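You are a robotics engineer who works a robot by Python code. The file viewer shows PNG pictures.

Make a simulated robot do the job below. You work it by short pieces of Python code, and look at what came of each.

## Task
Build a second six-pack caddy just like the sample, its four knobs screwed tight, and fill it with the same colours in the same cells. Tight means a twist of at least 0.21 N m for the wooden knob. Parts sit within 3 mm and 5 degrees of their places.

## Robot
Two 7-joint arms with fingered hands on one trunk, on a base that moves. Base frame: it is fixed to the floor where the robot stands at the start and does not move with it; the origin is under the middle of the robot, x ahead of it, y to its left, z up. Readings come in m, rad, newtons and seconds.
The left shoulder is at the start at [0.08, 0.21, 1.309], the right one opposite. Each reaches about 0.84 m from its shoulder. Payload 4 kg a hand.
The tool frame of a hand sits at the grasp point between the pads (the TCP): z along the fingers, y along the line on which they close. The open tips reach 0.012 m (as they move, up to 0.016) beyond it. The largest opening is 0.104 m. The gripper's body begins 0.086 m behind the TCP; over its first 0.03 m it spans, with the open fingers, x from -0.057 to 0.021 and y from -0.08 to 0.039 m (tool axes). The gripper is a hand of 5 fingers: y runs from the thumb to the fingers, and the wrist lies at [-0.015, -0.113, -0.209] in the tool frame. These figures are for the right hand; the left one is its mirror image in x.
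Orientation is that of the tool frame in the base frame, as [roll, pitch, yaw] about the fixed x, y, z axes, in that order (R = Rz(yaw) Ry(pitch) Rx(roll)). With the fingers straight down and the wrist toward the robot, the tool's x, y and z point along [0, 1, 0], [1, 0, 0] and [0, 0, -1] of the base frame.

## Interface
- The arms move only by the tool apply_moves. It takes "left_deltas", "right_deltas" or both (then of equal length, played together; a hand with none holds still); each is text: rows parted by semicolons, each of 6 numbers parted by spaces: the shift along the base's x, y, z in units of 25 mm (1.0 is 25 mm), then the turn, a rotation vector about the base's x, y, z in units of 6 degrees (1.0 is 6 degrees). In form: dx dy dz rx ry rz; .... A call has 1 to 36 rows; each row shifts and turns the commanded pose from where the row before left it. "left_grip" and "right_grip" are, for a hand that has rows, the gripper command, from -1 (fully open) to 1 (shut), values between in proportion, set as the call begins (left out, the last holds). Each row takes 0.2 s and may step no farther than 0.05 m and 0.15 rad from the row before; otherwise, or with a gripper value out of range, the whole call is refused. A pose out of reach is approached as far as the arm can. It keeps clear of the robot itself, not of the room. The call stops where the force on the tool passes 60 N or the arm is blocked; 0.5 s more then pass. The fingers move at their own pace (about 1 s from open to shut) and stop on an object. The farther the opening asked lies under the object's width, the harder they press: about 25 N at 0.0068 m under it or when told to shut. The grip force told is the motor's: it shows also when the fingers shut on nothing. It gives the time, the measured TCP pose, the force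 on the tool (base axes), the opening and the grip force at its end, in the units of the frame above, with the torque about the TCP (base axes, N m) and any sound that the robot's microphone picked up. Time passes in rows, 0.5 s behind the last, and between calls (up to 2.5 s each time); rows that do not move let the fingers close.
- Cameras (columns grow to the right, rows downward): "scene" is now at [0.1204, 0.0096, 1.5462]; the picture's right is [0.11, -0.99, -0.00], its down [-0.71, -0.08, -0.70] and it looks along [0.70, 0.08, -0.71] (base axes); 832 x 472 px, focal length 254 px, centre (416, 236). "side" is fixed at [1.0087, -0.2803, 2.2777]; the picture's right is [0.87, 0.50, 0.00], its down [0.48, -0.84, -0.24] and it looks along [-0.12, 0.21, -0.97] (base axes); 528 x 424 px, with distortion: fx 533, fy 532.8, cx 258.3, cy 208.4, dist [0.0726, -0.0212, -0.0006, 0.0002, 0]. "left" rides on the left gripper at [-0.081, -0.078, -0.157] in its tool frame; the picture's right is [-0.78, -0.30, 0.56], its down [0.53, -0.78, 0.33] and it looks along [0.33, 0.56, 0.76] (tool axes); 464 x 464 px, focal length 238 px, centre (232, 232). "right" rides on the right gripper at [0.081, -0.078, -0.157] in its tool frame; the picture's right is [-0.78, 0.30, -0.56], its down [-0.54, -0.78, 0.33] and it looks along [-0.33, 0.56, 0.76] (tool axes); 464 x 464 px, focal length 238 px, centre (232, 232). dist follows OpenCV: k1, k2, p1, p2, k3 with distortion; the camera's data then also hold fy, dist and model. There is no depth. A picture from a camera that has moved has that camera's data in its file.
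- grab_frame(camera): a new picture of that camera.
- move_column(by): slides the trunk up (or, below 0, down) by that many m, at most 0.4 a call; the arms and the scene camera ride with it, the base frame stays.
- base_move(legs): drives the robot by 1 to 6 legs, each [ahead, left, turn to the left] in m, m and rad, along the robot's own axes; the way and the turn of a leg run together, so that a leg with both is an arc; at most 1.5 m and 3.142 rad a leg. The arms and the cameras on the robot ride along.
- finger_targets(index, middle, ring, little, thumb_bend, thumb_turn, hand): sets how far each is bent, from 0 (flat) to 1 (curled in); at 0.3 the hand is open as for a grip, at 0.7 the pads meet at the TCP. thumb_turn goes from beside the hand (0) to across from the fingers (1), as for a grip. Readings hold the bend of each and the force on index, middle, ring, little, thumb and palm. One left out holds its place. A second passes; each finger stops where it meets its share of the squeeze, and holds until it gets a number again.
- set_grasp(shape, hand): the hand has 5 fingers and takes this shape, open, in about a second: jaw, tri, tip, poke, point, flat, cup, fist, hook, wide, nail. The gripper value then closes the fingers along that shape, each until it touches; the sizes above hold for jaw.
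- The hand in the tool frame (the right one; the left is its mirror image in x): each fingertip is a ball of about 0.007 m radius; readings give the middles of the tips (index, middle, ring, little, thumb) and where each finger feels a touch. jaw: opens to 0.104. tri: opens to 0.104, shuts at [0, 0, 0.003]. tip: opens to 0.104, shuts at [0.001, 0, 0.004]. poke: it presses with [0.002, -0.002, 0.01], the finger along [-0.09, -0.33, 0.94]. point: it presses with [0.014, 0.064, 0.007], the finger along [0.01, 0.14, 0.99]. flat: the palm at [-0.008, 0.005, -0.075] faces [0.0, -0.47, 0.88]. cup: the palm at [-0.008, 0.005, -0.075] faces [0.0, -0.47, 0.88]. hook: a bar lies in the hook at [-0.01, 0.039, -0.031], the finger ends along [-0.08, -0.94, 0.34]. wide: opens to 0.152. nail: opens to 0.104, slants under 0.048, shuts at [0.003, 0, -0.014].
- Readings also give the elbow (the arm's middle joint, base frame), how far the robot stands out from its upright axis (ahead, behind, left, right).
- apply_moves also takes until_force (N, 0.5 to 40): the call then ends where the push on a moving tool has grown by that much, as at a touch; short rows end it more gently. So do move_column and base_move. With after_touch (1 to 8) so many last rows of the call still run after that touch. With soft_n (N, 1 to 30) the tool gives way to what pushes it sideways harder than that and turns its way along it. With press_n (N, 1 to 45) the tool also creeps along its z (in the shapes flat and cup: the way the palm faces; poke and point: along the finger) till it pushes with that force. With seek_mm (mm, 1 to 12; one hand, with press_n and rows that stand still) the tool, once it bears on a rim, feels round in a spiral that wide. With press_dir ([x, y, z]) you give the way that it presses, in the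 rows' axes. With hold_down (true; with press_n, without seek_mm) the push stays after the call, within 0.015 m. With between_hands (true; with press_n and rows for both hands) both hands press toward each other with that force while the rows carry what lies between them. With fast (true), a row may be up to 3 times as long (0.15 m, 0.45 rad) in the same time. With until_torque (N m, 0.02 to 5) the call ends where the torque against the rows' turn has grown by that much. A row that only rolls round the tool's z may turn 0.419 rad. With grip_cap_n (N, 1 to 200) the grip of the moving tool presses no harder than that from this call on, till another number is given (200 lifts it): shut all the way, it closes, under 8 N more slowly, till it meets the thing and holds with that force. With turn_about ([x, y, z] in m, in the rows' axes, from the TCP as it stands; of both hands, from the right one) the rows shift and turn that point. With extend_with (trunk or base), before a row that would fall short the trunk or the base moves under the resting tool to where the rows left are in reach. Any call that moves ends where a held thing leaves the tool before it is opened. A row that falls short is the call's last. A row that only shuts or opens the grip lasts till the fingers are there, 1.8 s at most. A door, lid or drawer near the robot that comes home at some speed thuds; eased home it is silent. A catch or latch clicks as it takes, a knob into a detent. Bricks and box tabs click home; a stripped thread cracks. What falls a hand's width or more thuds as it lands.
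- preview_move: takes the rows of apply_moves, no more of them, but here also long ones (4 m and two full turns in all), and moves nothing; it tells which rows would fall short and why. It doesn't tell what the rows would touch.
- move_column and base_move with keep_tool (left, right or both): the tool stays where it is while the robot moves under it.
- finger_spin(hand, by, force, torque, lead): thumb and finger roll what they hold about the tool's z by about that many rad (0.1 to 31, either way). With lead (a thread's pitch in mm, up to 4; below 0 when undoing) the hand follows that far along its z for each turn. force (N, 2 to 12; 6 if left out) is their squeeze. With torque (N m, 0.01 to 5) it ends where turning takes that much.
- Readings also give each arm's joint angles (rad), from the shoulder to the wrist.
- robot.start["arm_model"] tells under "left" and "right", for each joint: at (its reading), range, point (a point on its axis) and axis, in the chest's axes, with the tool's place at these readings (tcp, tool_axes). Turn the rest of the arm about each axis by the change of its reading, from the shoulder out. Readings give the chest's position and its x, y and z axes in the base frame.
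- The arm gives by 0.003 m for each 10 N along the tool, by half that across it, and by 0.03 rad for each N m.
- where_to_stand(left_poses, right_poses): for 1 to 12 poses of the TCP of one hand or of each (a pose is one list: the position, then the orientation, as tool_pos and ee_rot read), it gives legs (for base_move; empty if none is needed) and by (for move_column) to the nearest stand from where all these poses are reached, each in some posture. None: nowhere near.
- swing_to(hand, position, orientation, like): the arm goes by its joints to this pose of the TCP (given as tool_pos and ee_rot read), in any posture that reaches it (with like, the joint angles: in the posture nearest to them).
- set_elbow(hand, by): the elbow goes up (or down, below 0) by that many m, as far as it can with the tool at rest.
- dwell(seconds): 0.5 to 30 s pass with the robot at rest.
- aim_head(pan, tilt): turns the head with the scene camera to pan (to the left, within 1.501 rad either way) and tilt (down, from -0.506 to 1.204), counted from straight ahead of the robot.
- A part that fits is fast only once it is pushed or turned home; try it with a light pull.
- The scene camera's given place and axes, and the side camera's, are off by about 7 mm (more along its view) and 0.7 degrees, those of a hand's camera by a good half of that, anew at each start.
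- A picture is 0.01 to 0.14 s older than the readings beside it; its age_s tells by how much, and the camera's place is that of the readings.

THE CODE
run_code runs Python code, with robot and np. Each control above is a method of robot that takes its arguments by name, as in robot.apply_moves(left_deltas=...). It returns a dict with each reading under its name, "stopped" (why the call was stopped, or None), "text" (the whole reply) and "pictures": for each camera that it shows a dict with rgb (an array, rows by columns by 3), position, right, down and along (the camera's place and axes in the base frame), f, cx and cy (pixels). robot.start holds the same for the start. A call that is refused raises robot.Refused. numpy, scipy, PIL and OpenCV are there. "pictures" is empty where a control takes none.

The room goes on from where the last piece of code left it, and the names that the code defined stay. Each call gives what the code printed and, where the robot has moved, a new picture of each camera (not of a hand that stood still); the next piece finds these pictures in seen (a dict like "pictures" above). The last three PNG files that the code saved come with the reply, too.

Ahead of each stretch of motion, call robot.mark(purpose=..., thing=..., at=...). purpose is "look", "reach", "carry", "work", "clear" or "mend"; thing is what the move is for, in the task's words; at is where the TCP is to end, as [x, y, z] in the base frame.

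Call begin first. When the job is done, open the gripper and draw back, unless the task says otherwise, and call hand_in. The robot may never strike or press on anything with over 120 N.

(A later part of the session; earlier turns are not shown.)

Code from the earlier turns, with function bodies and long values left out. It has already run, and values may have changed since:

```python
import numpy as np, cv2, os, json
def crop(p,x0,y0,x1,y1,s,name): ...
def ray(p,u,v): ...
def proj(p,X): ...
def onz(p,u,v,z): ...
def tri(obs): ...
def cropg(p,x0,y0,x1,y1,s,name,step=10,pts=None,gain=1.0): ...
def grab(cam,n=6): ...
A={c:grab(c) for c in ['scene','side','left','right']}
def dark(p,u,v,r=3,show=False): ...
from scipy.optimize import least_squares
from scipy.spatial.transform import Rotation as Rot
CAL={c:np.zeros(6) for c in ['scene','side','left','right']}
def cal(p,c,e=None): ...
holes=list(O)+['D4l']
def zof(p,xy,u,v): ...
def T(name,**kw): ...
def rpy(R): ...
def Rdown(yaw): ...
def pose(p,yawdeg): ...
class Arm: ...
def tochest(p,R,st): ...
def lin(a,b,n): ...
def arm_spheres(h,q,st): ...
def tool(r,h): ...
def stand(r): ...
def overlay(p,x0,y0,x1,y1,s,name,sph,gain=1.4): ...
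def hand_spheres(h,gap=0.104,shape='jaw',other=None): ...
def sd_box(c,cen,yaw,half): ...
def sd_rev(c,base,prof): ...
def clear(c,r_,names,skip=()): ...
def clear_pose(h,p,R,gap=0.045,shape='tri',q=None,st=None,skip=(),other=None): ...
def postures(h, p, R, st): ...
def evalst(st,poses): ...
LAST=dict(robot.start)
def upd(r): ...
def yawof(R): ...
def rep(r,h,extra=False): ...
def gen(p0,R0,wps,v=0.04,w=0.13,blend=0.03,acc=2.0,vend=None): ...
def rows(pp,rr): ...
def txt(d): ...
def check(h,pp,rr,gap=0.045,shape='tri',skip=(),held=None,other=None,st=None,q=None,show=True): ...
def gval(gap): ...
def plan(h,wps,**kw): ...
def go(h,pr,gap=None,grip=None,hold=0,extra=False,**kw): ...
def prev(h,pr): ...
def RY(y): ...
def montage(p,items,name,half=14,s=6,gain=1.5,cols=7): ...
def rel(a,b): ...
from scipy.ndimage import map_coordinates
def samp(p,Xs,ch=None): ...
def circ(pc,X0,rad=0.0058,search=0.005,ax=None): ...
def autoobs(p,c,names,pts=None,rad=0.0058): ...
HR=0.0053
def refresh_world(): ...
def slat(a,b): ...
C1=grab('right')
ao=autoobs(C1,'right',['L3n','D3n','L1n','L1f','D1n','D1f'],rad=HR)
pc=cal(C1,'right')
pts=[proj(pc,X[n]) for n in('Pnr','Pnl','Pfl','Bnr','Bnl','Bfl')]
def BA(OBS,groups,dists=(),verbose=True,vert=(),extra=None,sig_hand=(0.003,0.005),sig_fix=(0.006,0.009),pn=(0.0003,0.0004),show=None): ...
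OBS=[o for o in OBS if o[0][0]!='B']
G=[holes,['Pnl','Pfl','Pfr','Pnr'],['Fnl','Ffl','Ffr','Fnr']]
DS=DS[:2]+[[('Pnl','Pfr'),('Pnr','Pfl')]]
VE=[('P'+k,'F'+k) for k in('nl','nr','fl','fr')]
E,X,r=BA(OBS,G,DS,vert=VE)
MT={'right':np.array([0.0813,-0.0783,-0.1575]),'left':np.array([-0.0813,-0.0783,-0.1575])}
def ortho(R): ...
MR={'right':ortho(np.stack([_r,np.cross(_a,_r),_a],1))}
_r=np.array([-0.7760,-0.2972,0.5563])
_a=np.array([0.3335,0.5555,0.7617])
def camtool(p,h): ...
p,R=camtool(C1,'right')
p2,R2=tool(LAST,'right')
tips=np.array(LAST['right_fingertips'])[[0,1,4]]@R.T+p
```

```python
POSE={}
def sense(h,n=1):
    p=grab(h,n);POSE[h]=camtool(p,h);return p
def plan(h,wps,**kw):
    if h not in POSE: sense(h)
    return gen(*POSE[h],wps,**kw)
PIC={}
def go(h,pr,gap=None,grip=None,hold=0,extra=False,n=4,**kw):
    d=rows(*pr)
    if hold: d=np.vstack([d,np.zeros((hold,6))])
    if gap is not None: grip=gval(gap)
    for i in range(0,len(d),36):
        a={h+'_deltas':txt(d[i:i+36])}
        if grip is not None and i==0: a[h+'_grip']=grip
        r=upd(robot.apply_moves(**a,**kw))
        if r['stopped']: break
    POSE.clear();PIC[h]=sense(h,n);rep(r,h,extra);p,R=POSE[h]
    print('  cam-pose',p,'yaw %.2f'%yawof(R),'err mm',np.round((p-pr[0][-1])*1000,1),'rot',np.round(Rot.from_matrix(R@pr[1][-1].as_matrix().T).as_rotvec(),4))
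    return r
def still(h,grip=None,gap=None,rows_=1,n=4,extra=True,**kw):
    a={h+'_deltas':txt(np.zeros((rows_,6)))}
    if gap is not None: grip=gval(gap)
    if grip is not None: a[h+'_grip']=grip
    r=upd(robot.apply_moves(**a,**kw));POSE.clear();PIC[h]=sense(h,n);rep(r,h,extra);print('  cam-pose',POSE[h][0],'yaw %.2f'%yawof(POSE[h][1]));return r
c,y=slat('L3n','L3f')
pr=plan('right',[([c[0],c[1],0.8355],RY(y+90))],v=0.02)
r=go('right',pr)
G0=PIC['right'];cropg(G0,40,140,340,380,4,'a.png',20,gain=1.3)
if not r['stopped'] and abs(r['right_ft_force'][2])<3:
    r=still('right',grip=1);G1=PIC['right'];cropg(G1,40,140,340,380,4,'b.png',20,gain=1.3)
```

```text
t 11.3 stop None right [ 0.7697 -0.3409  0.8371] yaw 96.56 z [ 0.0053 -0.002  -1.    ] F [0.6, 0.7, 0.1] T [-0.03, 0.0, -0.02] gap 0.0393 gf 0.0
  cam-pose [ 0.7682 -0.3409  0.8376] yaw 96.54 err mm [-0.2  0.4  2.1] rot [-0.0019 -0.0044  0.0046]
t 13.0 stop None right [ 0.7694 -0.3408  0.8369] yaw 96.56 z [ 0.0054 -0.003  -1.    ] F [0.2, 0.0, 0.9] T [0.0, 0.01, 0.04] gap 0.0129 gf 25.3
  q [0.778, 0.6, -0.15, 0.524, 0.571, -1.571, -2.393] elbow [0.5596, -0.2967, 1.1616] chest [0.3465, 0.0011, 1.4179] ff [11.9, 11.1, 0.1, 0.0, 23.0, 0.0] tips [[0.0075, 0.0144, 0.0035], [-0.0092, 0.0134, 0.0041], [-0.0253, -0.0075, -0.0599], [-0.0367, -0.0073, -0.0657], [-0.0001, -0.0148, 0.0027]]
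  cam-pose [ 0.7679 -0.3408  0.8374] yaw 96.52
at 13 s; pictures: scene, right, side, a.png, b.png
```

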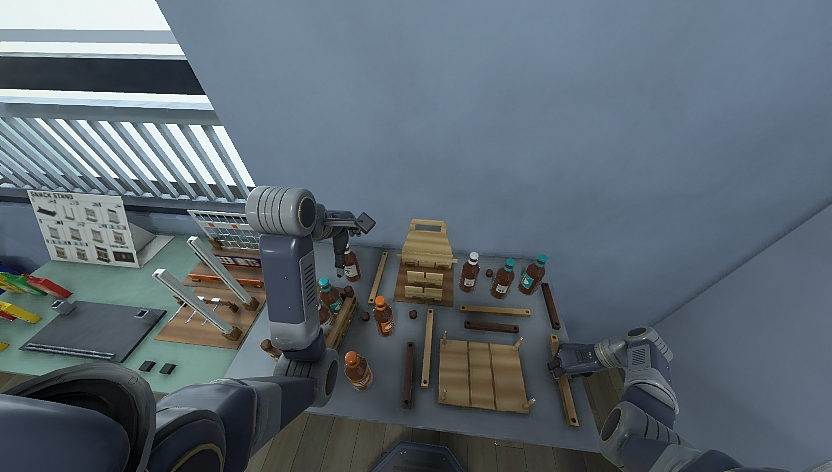

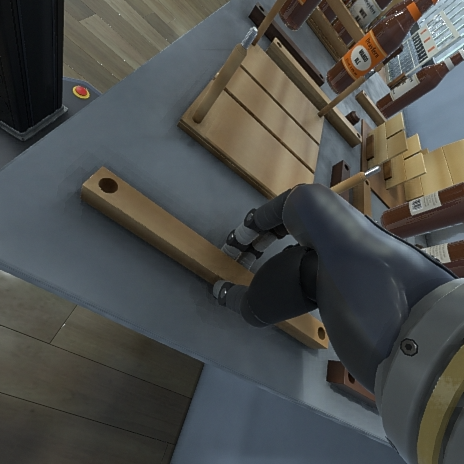

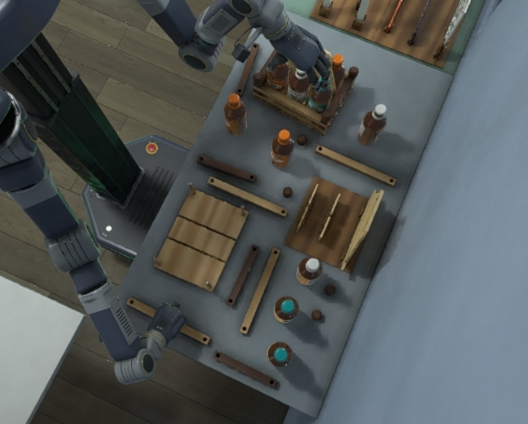

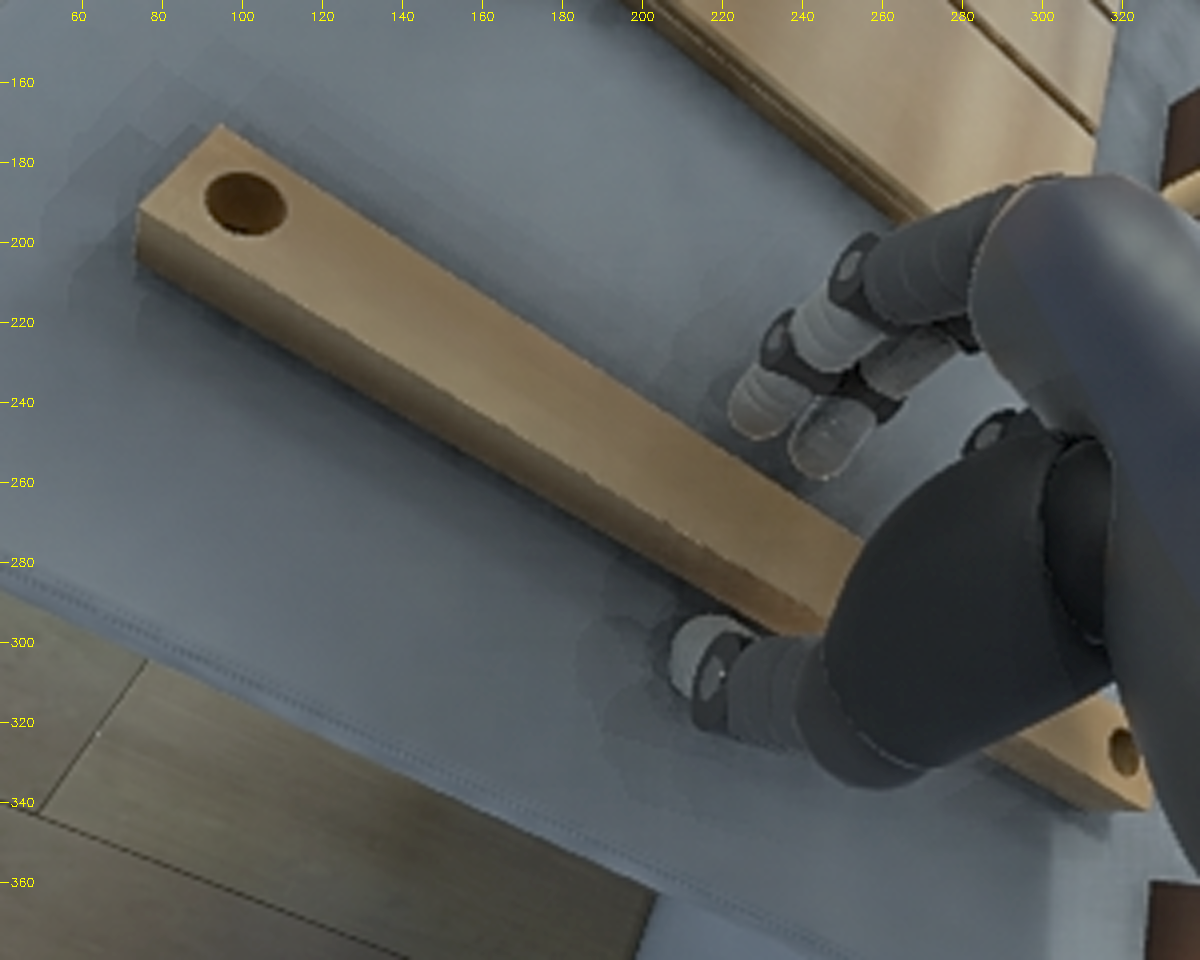

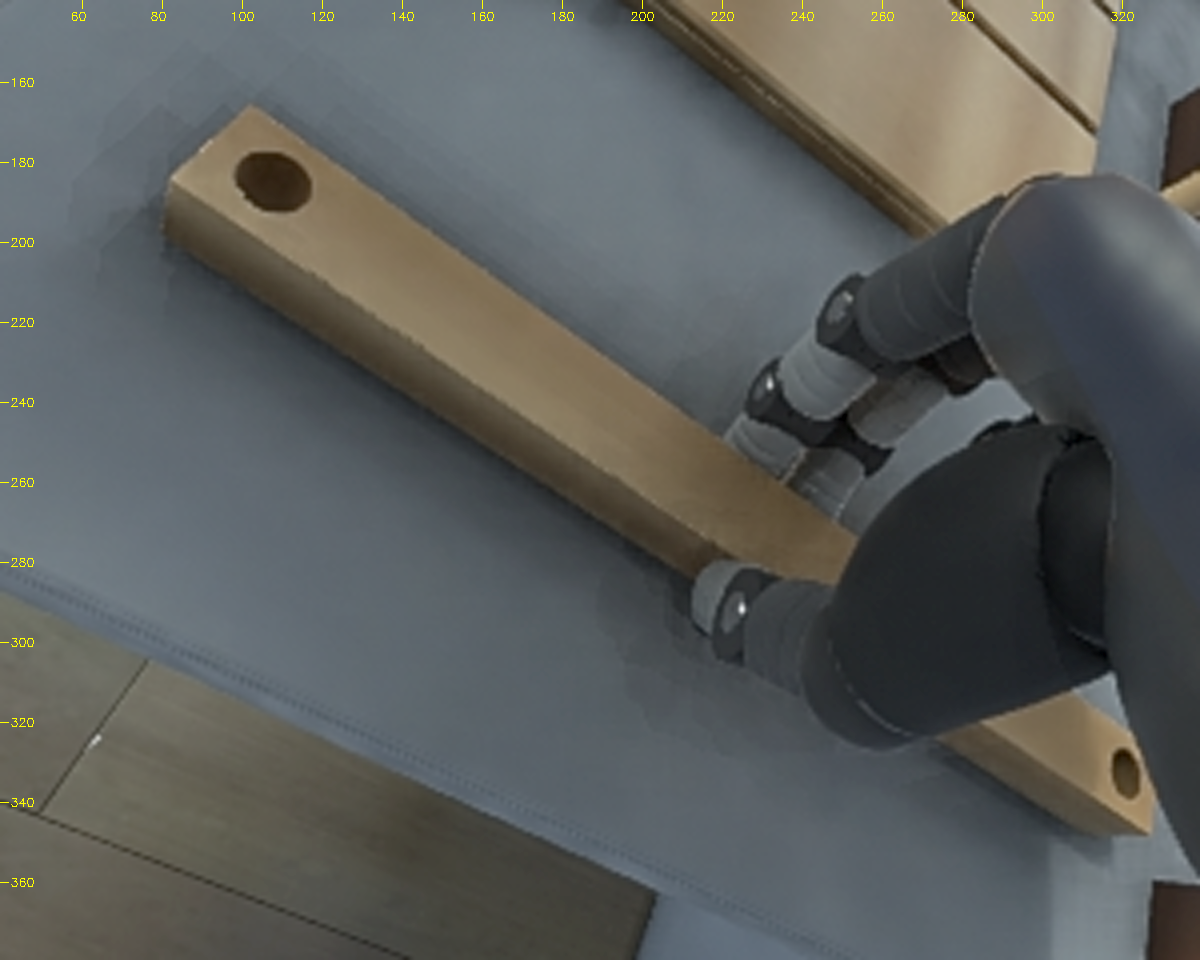

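```python
def box_edges(lo,hi,step=0.004):
    lo=np.array(lo,float);hi=np.array(hi,float);Ps=[];Ts=[];N1=[];N2=[]
    for a in range(3):
        b,c_=(a+1)%3,(a+2)%3
        for sb in(0,1):
            for sc in(0,1):
                L=hi[a]-lo[a];n=max(2,int(L/step))
                for t in (np.arange(n)+.5)/n:
                    if min(t,1-t)*L<0.0012: continue
                    p=np.zeros(3);p[a]=lo[a]+t*L;p[b]=(lo,hi)[sb][b];p[c_]=(lo,hi)[sc][c_];Ps.append(p);Ts.append(np.eye(3)[a]);N1.append(np.eye(3)[b]*(2*sb-1));N2.append(np.eye(3)[c_]*(2*sc-1))
    return [np.array(x) for x in(Ps,Ts,N1,N2)]
def ring_edges(c,r_,n=24):
    an=np.linspace(0,2*np.pi,n,endpoint=False);U=np.stack([np.cos(an),np.sin(an),0*an],1);Z=np.tile([0,0,1.],(n,1))
    return [np.array(c)+r_*U,np.cross(Z,U),Z,Z]
def cat(*ms): return [np.vstack([m[i] for m in ms]) for i in range(4)]
def slat_model(S,W=0.018,H=0.018,E_=0.011,hr=HR,n=None):
    m=box_edges([-S/2-E_,-W/2,-H],[S/2+E_,W/2,0]) ;return cat(m,ring_edges([S/2,0,0],hr),ring_edges([-S/2,0,0],hr))
def hand_mask(p,h,gap,shape='tri',grow=3):
    m=np.zeros(p['rgb'].shape[:2],np.uint8);pp,R=camtool(p,h);pc=cal(p,h);c,rr,n=hand_spheres(h,gap,shape,OTH)
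    keep=[i for i,k in enumerate(n) if not k.startswith('cam')];c=c[keep]@R.T+pp;rr=rr[keep];U=np.random.RandomState(0).randn(80,3);U/=np.linalg.norm(U,axis=1)[:,None]
    for ci,ri in zip(c,rr):
        Pts=ci+ri*U;ok=(Pts-pc['position'])@pc['along']>0.01
        if ok.sum()>3: cv2.fillConvexPoly(m,cv2.convexHull(np.clip(proj(pc,Pts[ok]),-3000,3000).astype(np.int32)),1)
    return cv2.dilate(m,np.ones((2*grow+1,2*grow+1),np.uint8))>0
OTH={1:(-0.009,-0.007,-0.052),2:(-0.025,-0.007,-0.052),3:(-0.037,-0.008,-0.058)}
def edge_meas(pc,Pw,Tw,N1,N2,rng,mask=None,thr=0.02):
    V=pc['position']-Pw;V/=np.linalg.norm(V,axis=1)[:,None];d1=(N1*V).sum(1);d2=(N2*V).sum(1)
    vis=(np.maximum(d1,d2)>0.08)&((Pw-pc['position'])@pc['along']>0.03)
    uv=proj(pc,Pw);t=proj(pc,Pw+1e-4*Tw)-uv;t/=np.linalg.norm(t,axis=1)[:,None]+1e-12;nn=np.stack([-t[:,1],t[:,0]],1);H,W=pc['rgb'].shape[:2]
    vis&=(uv[:,0]>4)&(uv[:,0]<W-5)&(uv[:,1]>4)&(uv[:,1]<H-5)
    if mask is not None: vis&=~mask[np.clip(uv[:,1].round().astype(int),0,H-1),np.clip(uv[:,0].round().astype(int),0,W-1)]
    s=np.arange(-rng-.5,rng+.51,0.25);g=np.zeros((len(uv),len(s),3));im=pc['rgb'].astype(np.float32)
    for off in(-1,0,1):
        Q=uv[:,None]+s[None,:,None]*nn[:,None]+off*t[:,None]
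        for ch in range(3): g[...,ch]+=map_coordinates(im[...,ch],[Q[...,1],Q[...,0]],order=1,mode='nearest')/3
    gr=np.linalg.norm(g[:,4:]-g[:,:-4],axis=2)/(g.mean((1,2))[:,None]+30);s2=s[2:-2];k=(gr*np.exp(-.5*(s2/(1.5*rng))**2)).argmax(1);off=np.zeros(len(uv));mag=gr[np.arange(len(uv)),k]
    for i in np.where(vis)[0]:
        a,b=max(0,k[i]-4),min(len(s2),k[i]+5);w=np.clip(gr[i,a:b]-.6*mag[i],0,None);off[i]=(w*s2[a:b]).sum()/(w.sum()+1e-9)
    vis&=(mag>thr)&(k>0)&(k<len(s2)-1)
    return vis,uv+off[:,None]*nn,nn,np.clip(mag/0.2,0.25,1)
def efit(views,model,p0,R0,prior=(.01,.01,.01,.1,.1,.1),rngs=(5,3,2,1.5),par0=(),parsd=(),draw=None,verbose=True):
    # views: list of (calibrated picture, mask); pose delta in object axes
    x=np.zeros(6+len(par0));x[6:]=par0;pri=np.array(list(prior)+list(parsd));xr=x.copy()
    def W(x):
        m=model(*x[6:]) if callable(model) else model;R=R0@Rot.from_rotvec(x[3:6]).as_matrix();p=p0+R0@x[:3]
        return m[0]@R.T+p,m[1]@R.T,m[2]@R.T,m[3]@R.T
    for rng in rngs:
        ms=[edge_meas(pc,*W(x),rng,mk) for pc,mk in views]
        def f(x):
            Pw=W(x)[0];return np.concatenate([(((proj(pc,Pw)-tg)*nn).sum(1)*w)[v]/0.4 for (pc,_),(v,tg,nn,w) in zip(views,ms)]+[(x-xr)/pri])
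        s=least_squares(f,x,loss='cauchy',f_scale=1.0 if rng<3 else 3.0,x_scale=pri);x=s.x
    sd=np.sqrt(np.diag(np.linalg.pinv(s.jac.T@s.jac)))
    if verbose: print('fit n',len(s.fun),'med %.2f'%(np.median(np.abs(s.fun))*.4),'d',x,'sd',sd)
    if draw:
        for j,nm in enumerate(draw):
            pc=views[j][0];uv=proj(pc,W(x)[0])[ms[j][0]];lo=np.maximum(uv.min(0)-15,0).astype(int);hi=np.minimum(uv.max(0)+15,pc['rgb'].shape[1::-1]).astype(int);sc=min(10,1100/max(hi-lo))
            cropg(pc,lo[0],lo[1],hi[0],hi[1],sc,nm,20,pts=uv,gain=1.4)
    return p0+R0@x[:3],R0@Rot.from_rotvec(x[3:6]).as_matrix(),x[6:]
def Rz(d): return Rot.from_euler('z',d,degrees=True).as_matrix()
def mdl(Wd,H,E_,hr):
    m=box_edges([-.121,-.009,-.018],[.121,.009,0]);P_=m[0].copy();P_[:,0]*=(.11+E_)/.121;P_[:,1]*=Wd/.018;P_[:,2]*=H/.018
    return cat([P_]+m[1:],ring_edges([.11,0,0],hr),ring_edges([-.11,0,0],hr))
p,R,par=efit([(cal(G0,'right'),hand_mask(G0,'right',.04)),(cal(C1,'right'),hand_mask(C1,'right',.04))],mdl,c,Rz(y),par0=(.018,.018,.011,.0053),parsd=(.003,.003,.003,.001),draw=['a.png'],prior=(.01,.01,.01,.001,.001,.1))
print(p,c,par)
```

```text
fit n 325 med 0.11 d [-0.0002 -0.     -0.0004  0.      0.0006  0.0001  0.02    0.0193  0.0106
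  0.0057] sd [0.0001 0.0001 0.0003 0.001  0.0015 0.0008 0.0001 0.0002 0.0002 0.0001]
[ 0.7681 -0.3413  0.8389] [ 0.7684 -0.3413  0.8393] [0.02   0.0193 0.0106 0.0057]
at 13 s; pictures: a.png
```

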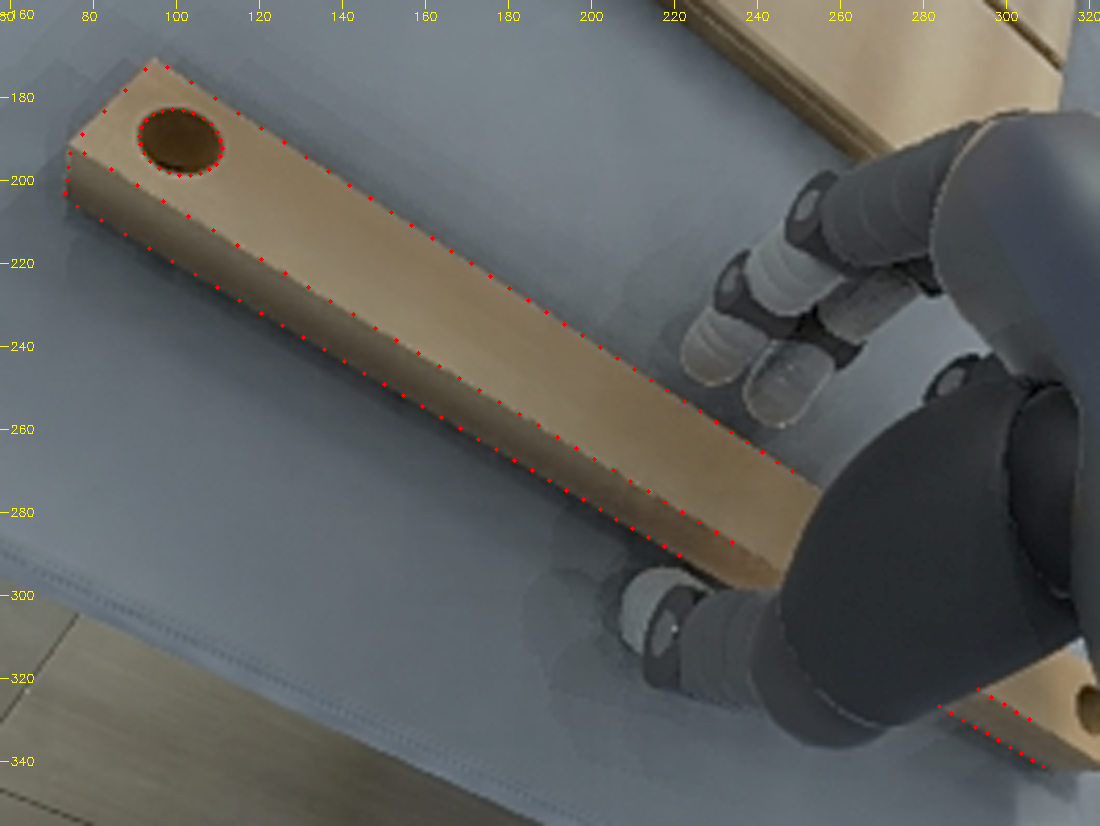

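```python
SL=slat_model(.22,.020,.0192,.0105,.0057);SS=slat_model(.1538,.020,.0192,.0105,.0057);HR=.0056;ZT=0.820;ZB=0.8322
POLY=np.array([(265,203),(290,188),(303,183),(320,184),(345,203),(368,218),(464,275),(464,464),(400,464),(385,440),(375,390),(350,372),(332,345),(322,325),(317,308),(290,317),(262,327),(248,323),(240,313),(225,306),(212,295),(214,283),(222,279),(246,284),(254,270),(248,268),(235,261),(220,250),(228,235),(243,220),(252,208)])
def pmask(h,grow=2):
    m=np.zeros((464,464),np.uint8);cv2.fillPoly(m,[POLY.astype(np.int32)],1);m=cv2.dilate(m,np.ones((2*grow+1,)*2,np.uint8))>0
    return m if h=='right' else m[:,::-1]
def inhand_pic(p,h):
    # the picture with its camera placed in the tool frame
    q=dict(p);q['position']=MT[h];q['right'],q['down'],q['along']=MR[h].T;return cal(q,h)
def to_tool(h,p,R,pose=None):
    tp,tR=pose or POSE[h];return tR.T@(p-tp),tR.T@R
p1,R1,_=efit([(cal(G1,'right'),pmask('right'))],SL,p,Rz(y-2.5),prior=(.005,.005,.001,.02,.005,.05),draw=['a.png'])
HELD=to_tool('right',p1,R1);print(p1,Rot.from_matrix(R1).as_euler('xyz',True),HELD[0],Rot.from_matrix(HELD[1]).as_euler('xyz',True))
def tool_for(held,p,R):
    Rt=R@held[1].T;return p-Rt@held[0],Rt
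def held_spheres(held,S):
    pts=np.array([[x,0,-.0095] for x in np.linspace(-S/2,S/2,13)]);return pts@held[1].T+held[0],np.full(13,0.0125)
def seat(a,b,ztop):
    c=(X[a]+X[b])/2;d=X[b]-X[a];return np.array([c[0],c[1],ztop]),Rz(np.degrees(np.arctan2(d[1],d[0])))
tp,tR=tool_for(HELD,*seat('Pnl','Pnr',0.9224+.0192+.010));print(tp,yawof(tR))
p0,R0=POSE['right']
pr=plan('right',[(p0+[0,0,.05],R0,.025),([.745,-.32,.965],RY(72)),([.68,-.19,.975],RY(25)),(tp+[0,0,.02],tR),(tp,tR,.015)],blend=.03)
check('right',*pr,gap=.015,held=held_spheres(HELD,.22),other=OTH);prev('right',pr)
```

```text
fit n 167 med 0.09 d [ 0.0004  0.0005  0.0009 -0.0226  0.002  -0.004 ] sd [0.0001 0.0001 0.0002 0.0042 0.0029 0.0015]
[ 0.7685 -0.3408  0.8399] [-1.2979  0.1102  3.5422] [-0.0007 -0.0001 -0.0025] [ 178.8321   -0.3218 -177.0207]
[ 0.6524 -0.1156  0.9491] 9.381195614347698
rows 17 ikerr 0.000 marg 0.15 q_end [ 0.81 -0.83 -0.43  2.03  0.11 -0.7  -0.72] [(0.008, 'Pnl', 'held', 17), (0.008, 'Pnr', 'held', 17), (0.085, 'Pfr', 'f3', 1), (0.139, 'Pfl', 'held', 17)]
every row is in reach
at 13 s; pictures: scene, side, a.png
```

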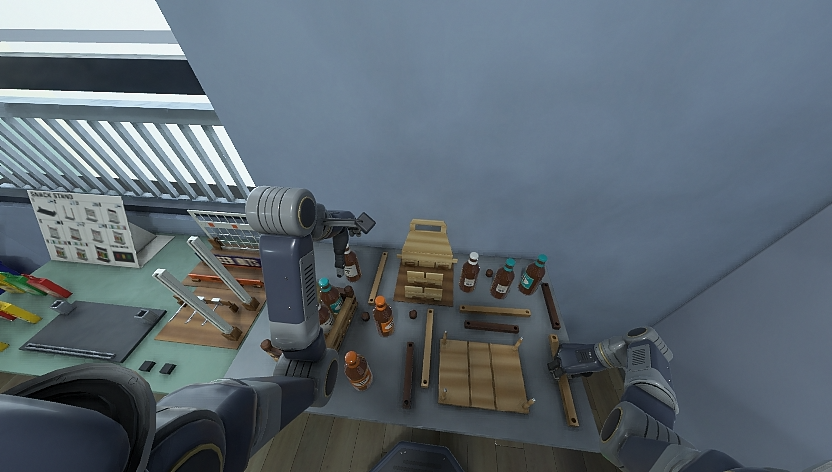

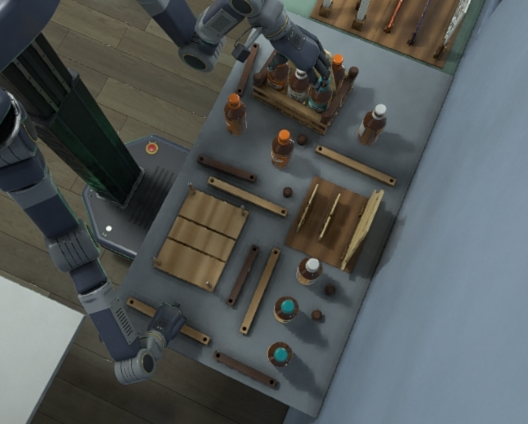

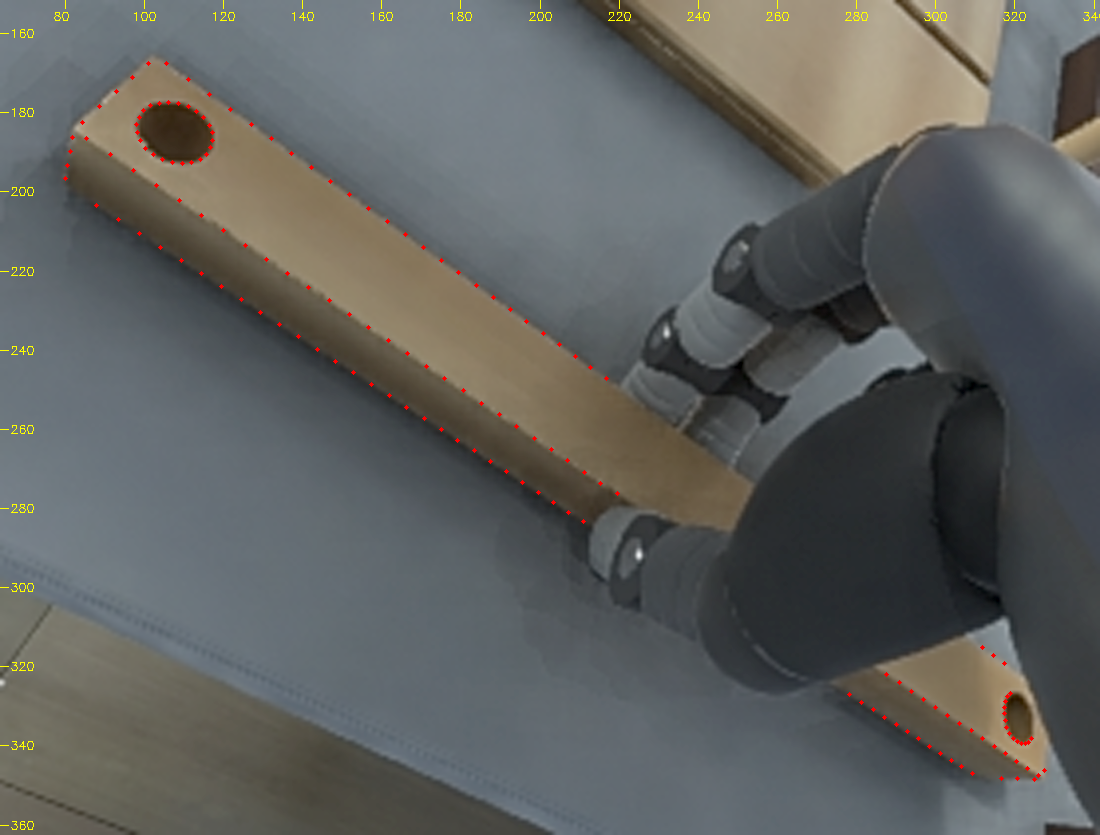

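```python
robot.mark(purpose='carry',thing='long slat onto the near posts',at=[float(tp[0]),float(tp[1]),0.849])
r=go('right',pr,extra=True)
def fit_held(h,model,held,pic=None,draw='a.png',prior=(.003,.003,.002,.03,.02,.03),**kw):
    pic=pic or PIC[h];p,R,_=efit([(inhand_pic(pic,h),pmask(h))],model,held[0],held[1],prior=prior,draw=[draw] if draw else None,**kw);return p,R
HELD=fit_held('right',SL,HELD)
def world_of(h,held): tp,tR=POSE[h];return tp+tR@held[0],tR@held[1]
def hole_err(h,held,a,b,S):
    p,R=world_of(h,held);out=[]
    for s,n in((-1,a),(1,b)):
        q=p+R@[s*S/2,0,-.0192];out.append(np.round((q-X[n])*1000,1))
    print('hole bottom minus post tip, mm',out,'roll/pitch',Rot.from_matrix(R).as_euler('xyz',True))
hole_err('right',HELD,'Pnl','Pnr',.22)
pc=cal(PIC['right'],'right');pts=[proj(pc,X[a+b]) for a in'PF' for b in('nl','nr','fl','fr')]
cropg(pc,40,20,360,380,3.4,'b.png',20,pts=pts,gain=1.4)
```

```text
t 18.4 stop None right [ 0.6529 -0.1167  0.9477] yaw 9.53 z [ 0.0205 -0.0037 -0.9998] F [-0.3, -0.4, -0.7] T [0.02, -0.01, 0.0] gap 0.0117 gf 25.1
  q [0.442, -0.719, -0.326, 2.028, -0.026, -0.693, -0.314] elbow [0.2402, -0.1361, 1.2068] chest [0.3434, 0.0029, 1.4169] ff [12.0, 12.4, 0.0, 0.1, 24.4, 0.0] tips [[0.0091, 0.0124, 0.0033], [-0.0092, 0.0134, 0.0041], [-0.0246, -0.0041, -0.0655], [-0.0368, -0.0047, -0.0715], [-0.0007, -0.0161, 0.0035]]
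  cam-pose [ 0.6533 -0.1174  0.9481] yaw 9.42 err mm [ 0.8 -1.8 -1.1] rot [0.0009 0.0004 0.0006]
fit n 117 med 0.24 d [-0.0013 -0.0006 -0.0017  0.0271 -0.0024  0.0006] sd [0.0006 0.0004 0.0008 0.018  0.0111 0.0058]
hole bottom minus post tip, mm [array([ 0.5, -0.5,  7.1]), array([ 0.8, -0.6,  7.5])] roll/pitch [  1.537   -0.0839 -83.5285]
at 18 s; pictures: scene, right, side, a.png, b.png
```

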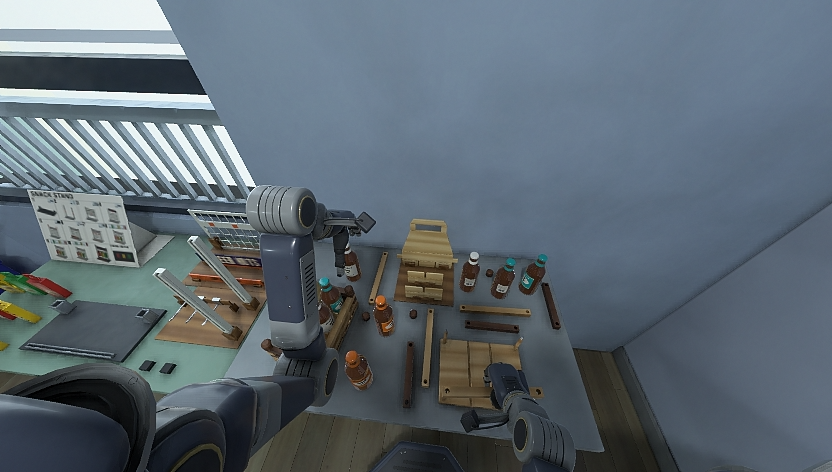

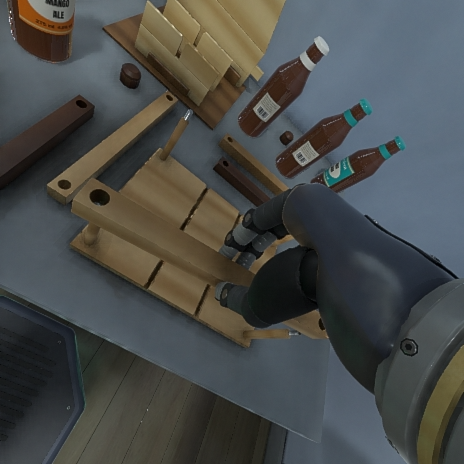

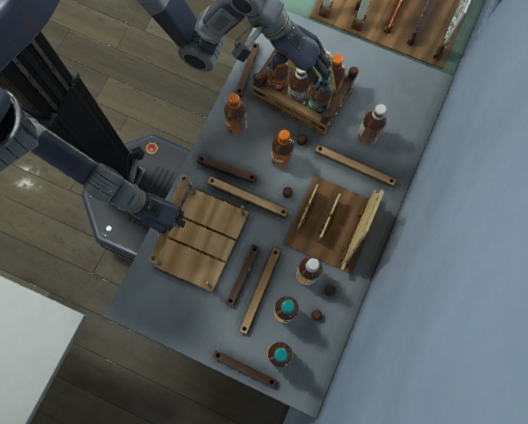

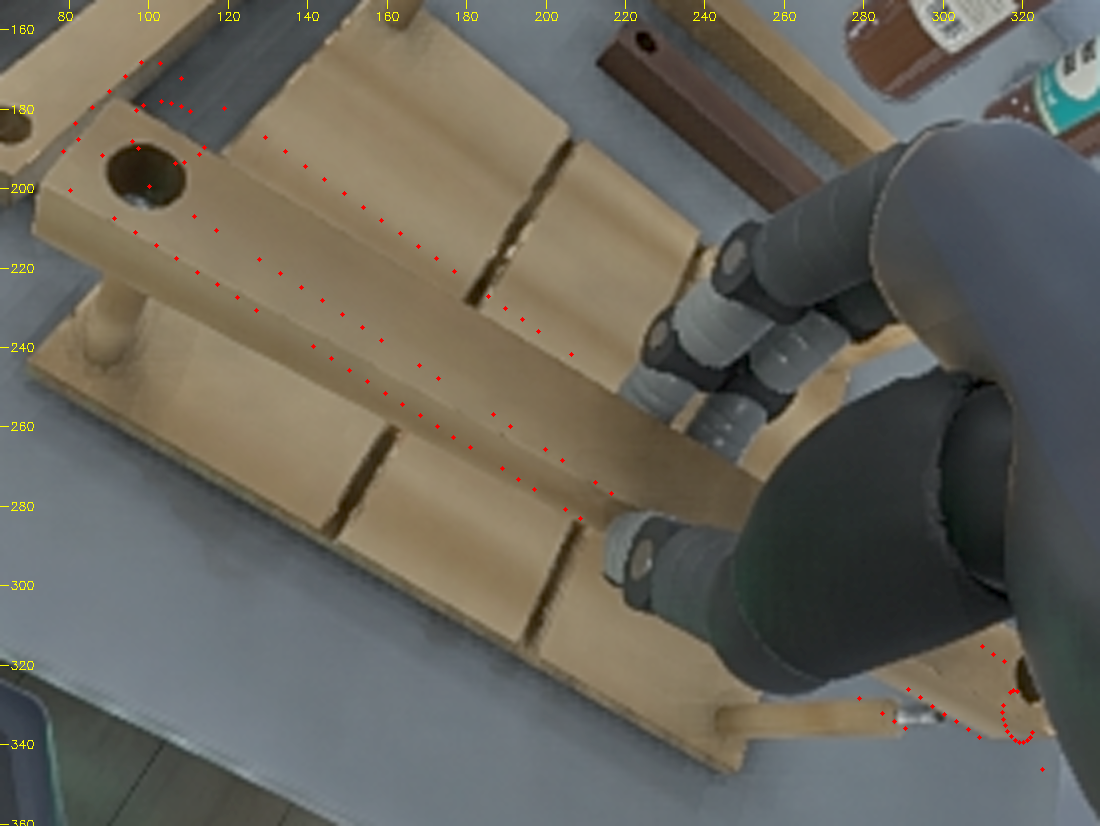

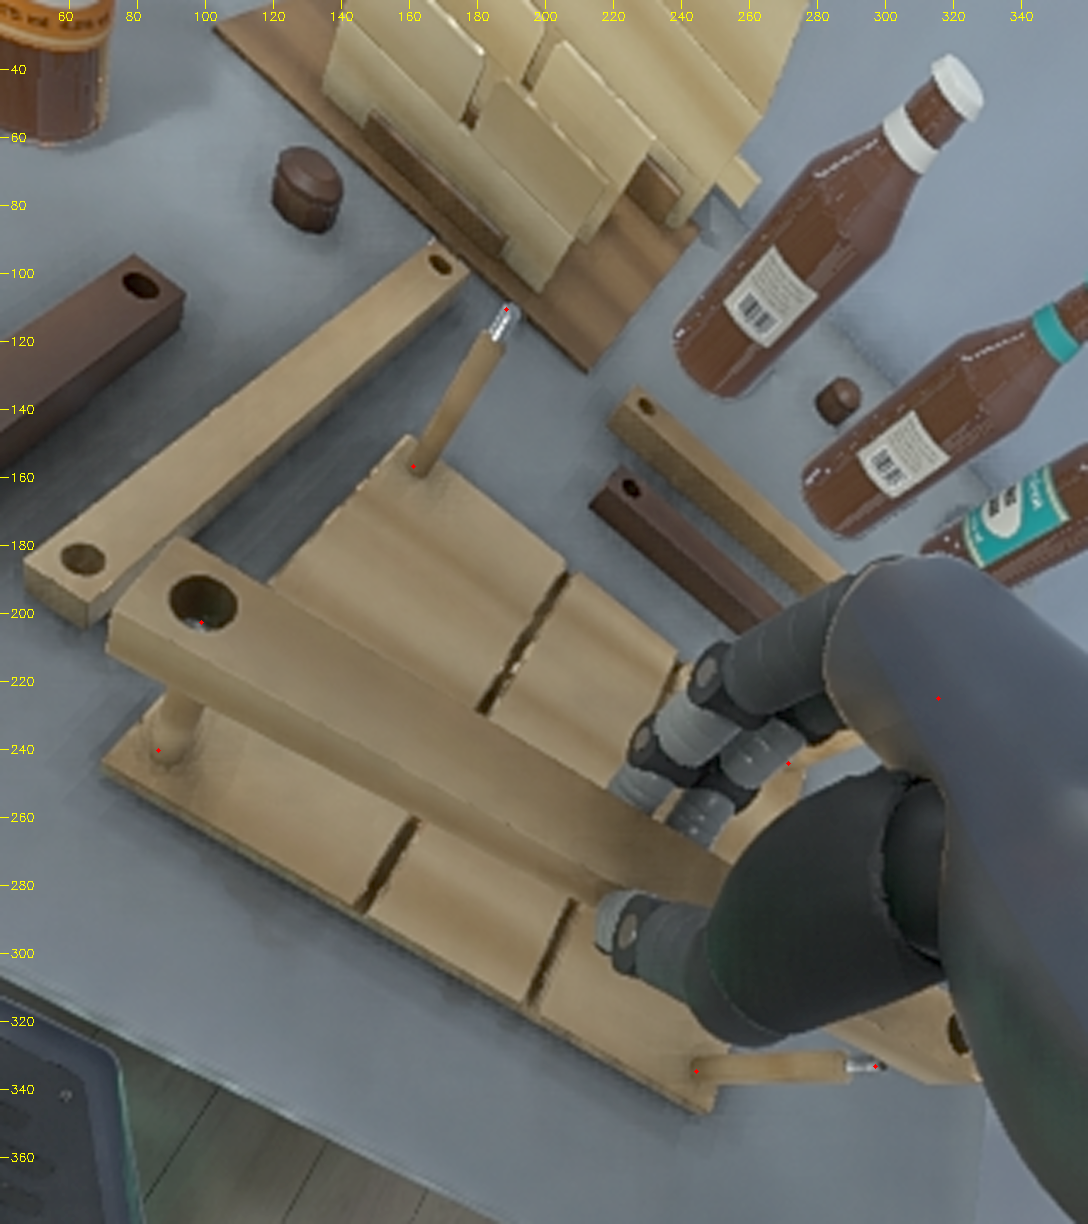

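```python
def hole_score(pc,Cs,rad):
    g=np.log(pc['rgb'][...,0].astype(np.float32)*.6+pc['rgb'][...,1]*.4+25);an=np.linspace(0,2*np.pi,24,endpoint=False);U=np.stack([np.cos(an),np.sin(an),0*an],1)
    df=samp(pc,Cs[:,None]+U*(rad+.0012),g)-samp(pc,Cs[:,None]+U*(rad-.0012),g);return np.tanh(df/.5).mean(1)
def fit_slat(h,S,held,pic=None,draw='a.png',verbose=True,mask=None):
    pic=pic or PIC[h];pc=inhand_pic(pic,h);p,R=held;model=SL if S>.2 else SS
    ends=[p+R@[s*S/2,0,0] for s in(-1,1)];k=int(np.argmax([e[0]*(1 if h=='right' else -1) for e in ends]));e=ends[k]
    gx,gy=np.meshgrid(np.arange(-.006,.0061,.0007),np.arange(-.016,.0161,.0007));Cs=e+np.stack([gx.ravel(),gy.ravel(),0*gx.ravel()],1);e2=Cs[hole_score(pc,Cs,HR).argmax()]
    piv=p-R[:,0]*(p@R[:,0]);a=np.arctan2((e2-piv)[1],(e2-piv)[0])-np.arctan2((e-piv)[1],(e-piv)[0]);Q=Rot.from_euler('z',a).as_matrix()
    p=piv+Q@(p-piv);R=Q@R
    p,R,_=efit([(pc,pmask(h) if mask is None else mask)],model,p,R,prior=(.003,.003,.002,.04,.03,.04),rngs=(4,3,2,1.5),draw=[draw] if draw else None,verbose=verbose)
    print('held',p,Rot.from_matrix(R).as_euler('xyz',True));return p,R
H0=to_tool('right',p1,R1,camtool(G1,'right'))
PIC['right']=grab('right',6)
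HELD=fit_slat('right',.22,H0);hole_err('right',HELD,'Pnl','Pnr',.22)
ao=autoobs(PIC['right'],'right',['L1n','L1f','D1f','D2l','L2l'],rad=HR);print(ao)
pc=cal(PIC['right'],'right');pts=[proj(pc,X[a+b]) for a in'PF' for b in('nl','nr','fl','fr')]
cropg(pc,230,305,340,355,10,'b.png',10,pts=pts,gain=1.4);cropg(pc,60,170,140,260,10,'c.png',10,pts=pts,gain=1.4)
```

```text
fit n 143 med 0.12 d [ 0.0007 -0.0008 -0.0005 -0.0005  0.0022 -0.0076] sd [0.0001 0.0002 0.0003 0.0056 0.0038 0.0018]
held [-0.0014 -0.0009 -0.002 ] [178.8025  -0.4363 177.9575]
hole bottom minus post tip, mm [array([-9.4, -4.1,  8.6]), array([ 9.8, -1.2,  8.4])] roll/pitch [ -0.0732   0.0683 -78.5402]
[('L1n', 64.00517771732578, 184.01223528479161, 2.3, -0.1, 0.91), ('L1f', 169.10917123011544, 97.48619763483953, 1.2, 0.4, 0.87), ('D1f', 80.87274356628546, 103.64059919171271, 1.8, 0.3, 0.89), ('D2l', 225.0835443380955, 163.09156805937565, 0.8, -0.1, 0.87), ('L2l', 229.61691298800483, 139.18801345503698, 0.7, 0.1, 0.75)]
at 18 s; pictures: a.png, b.png, c.png
```

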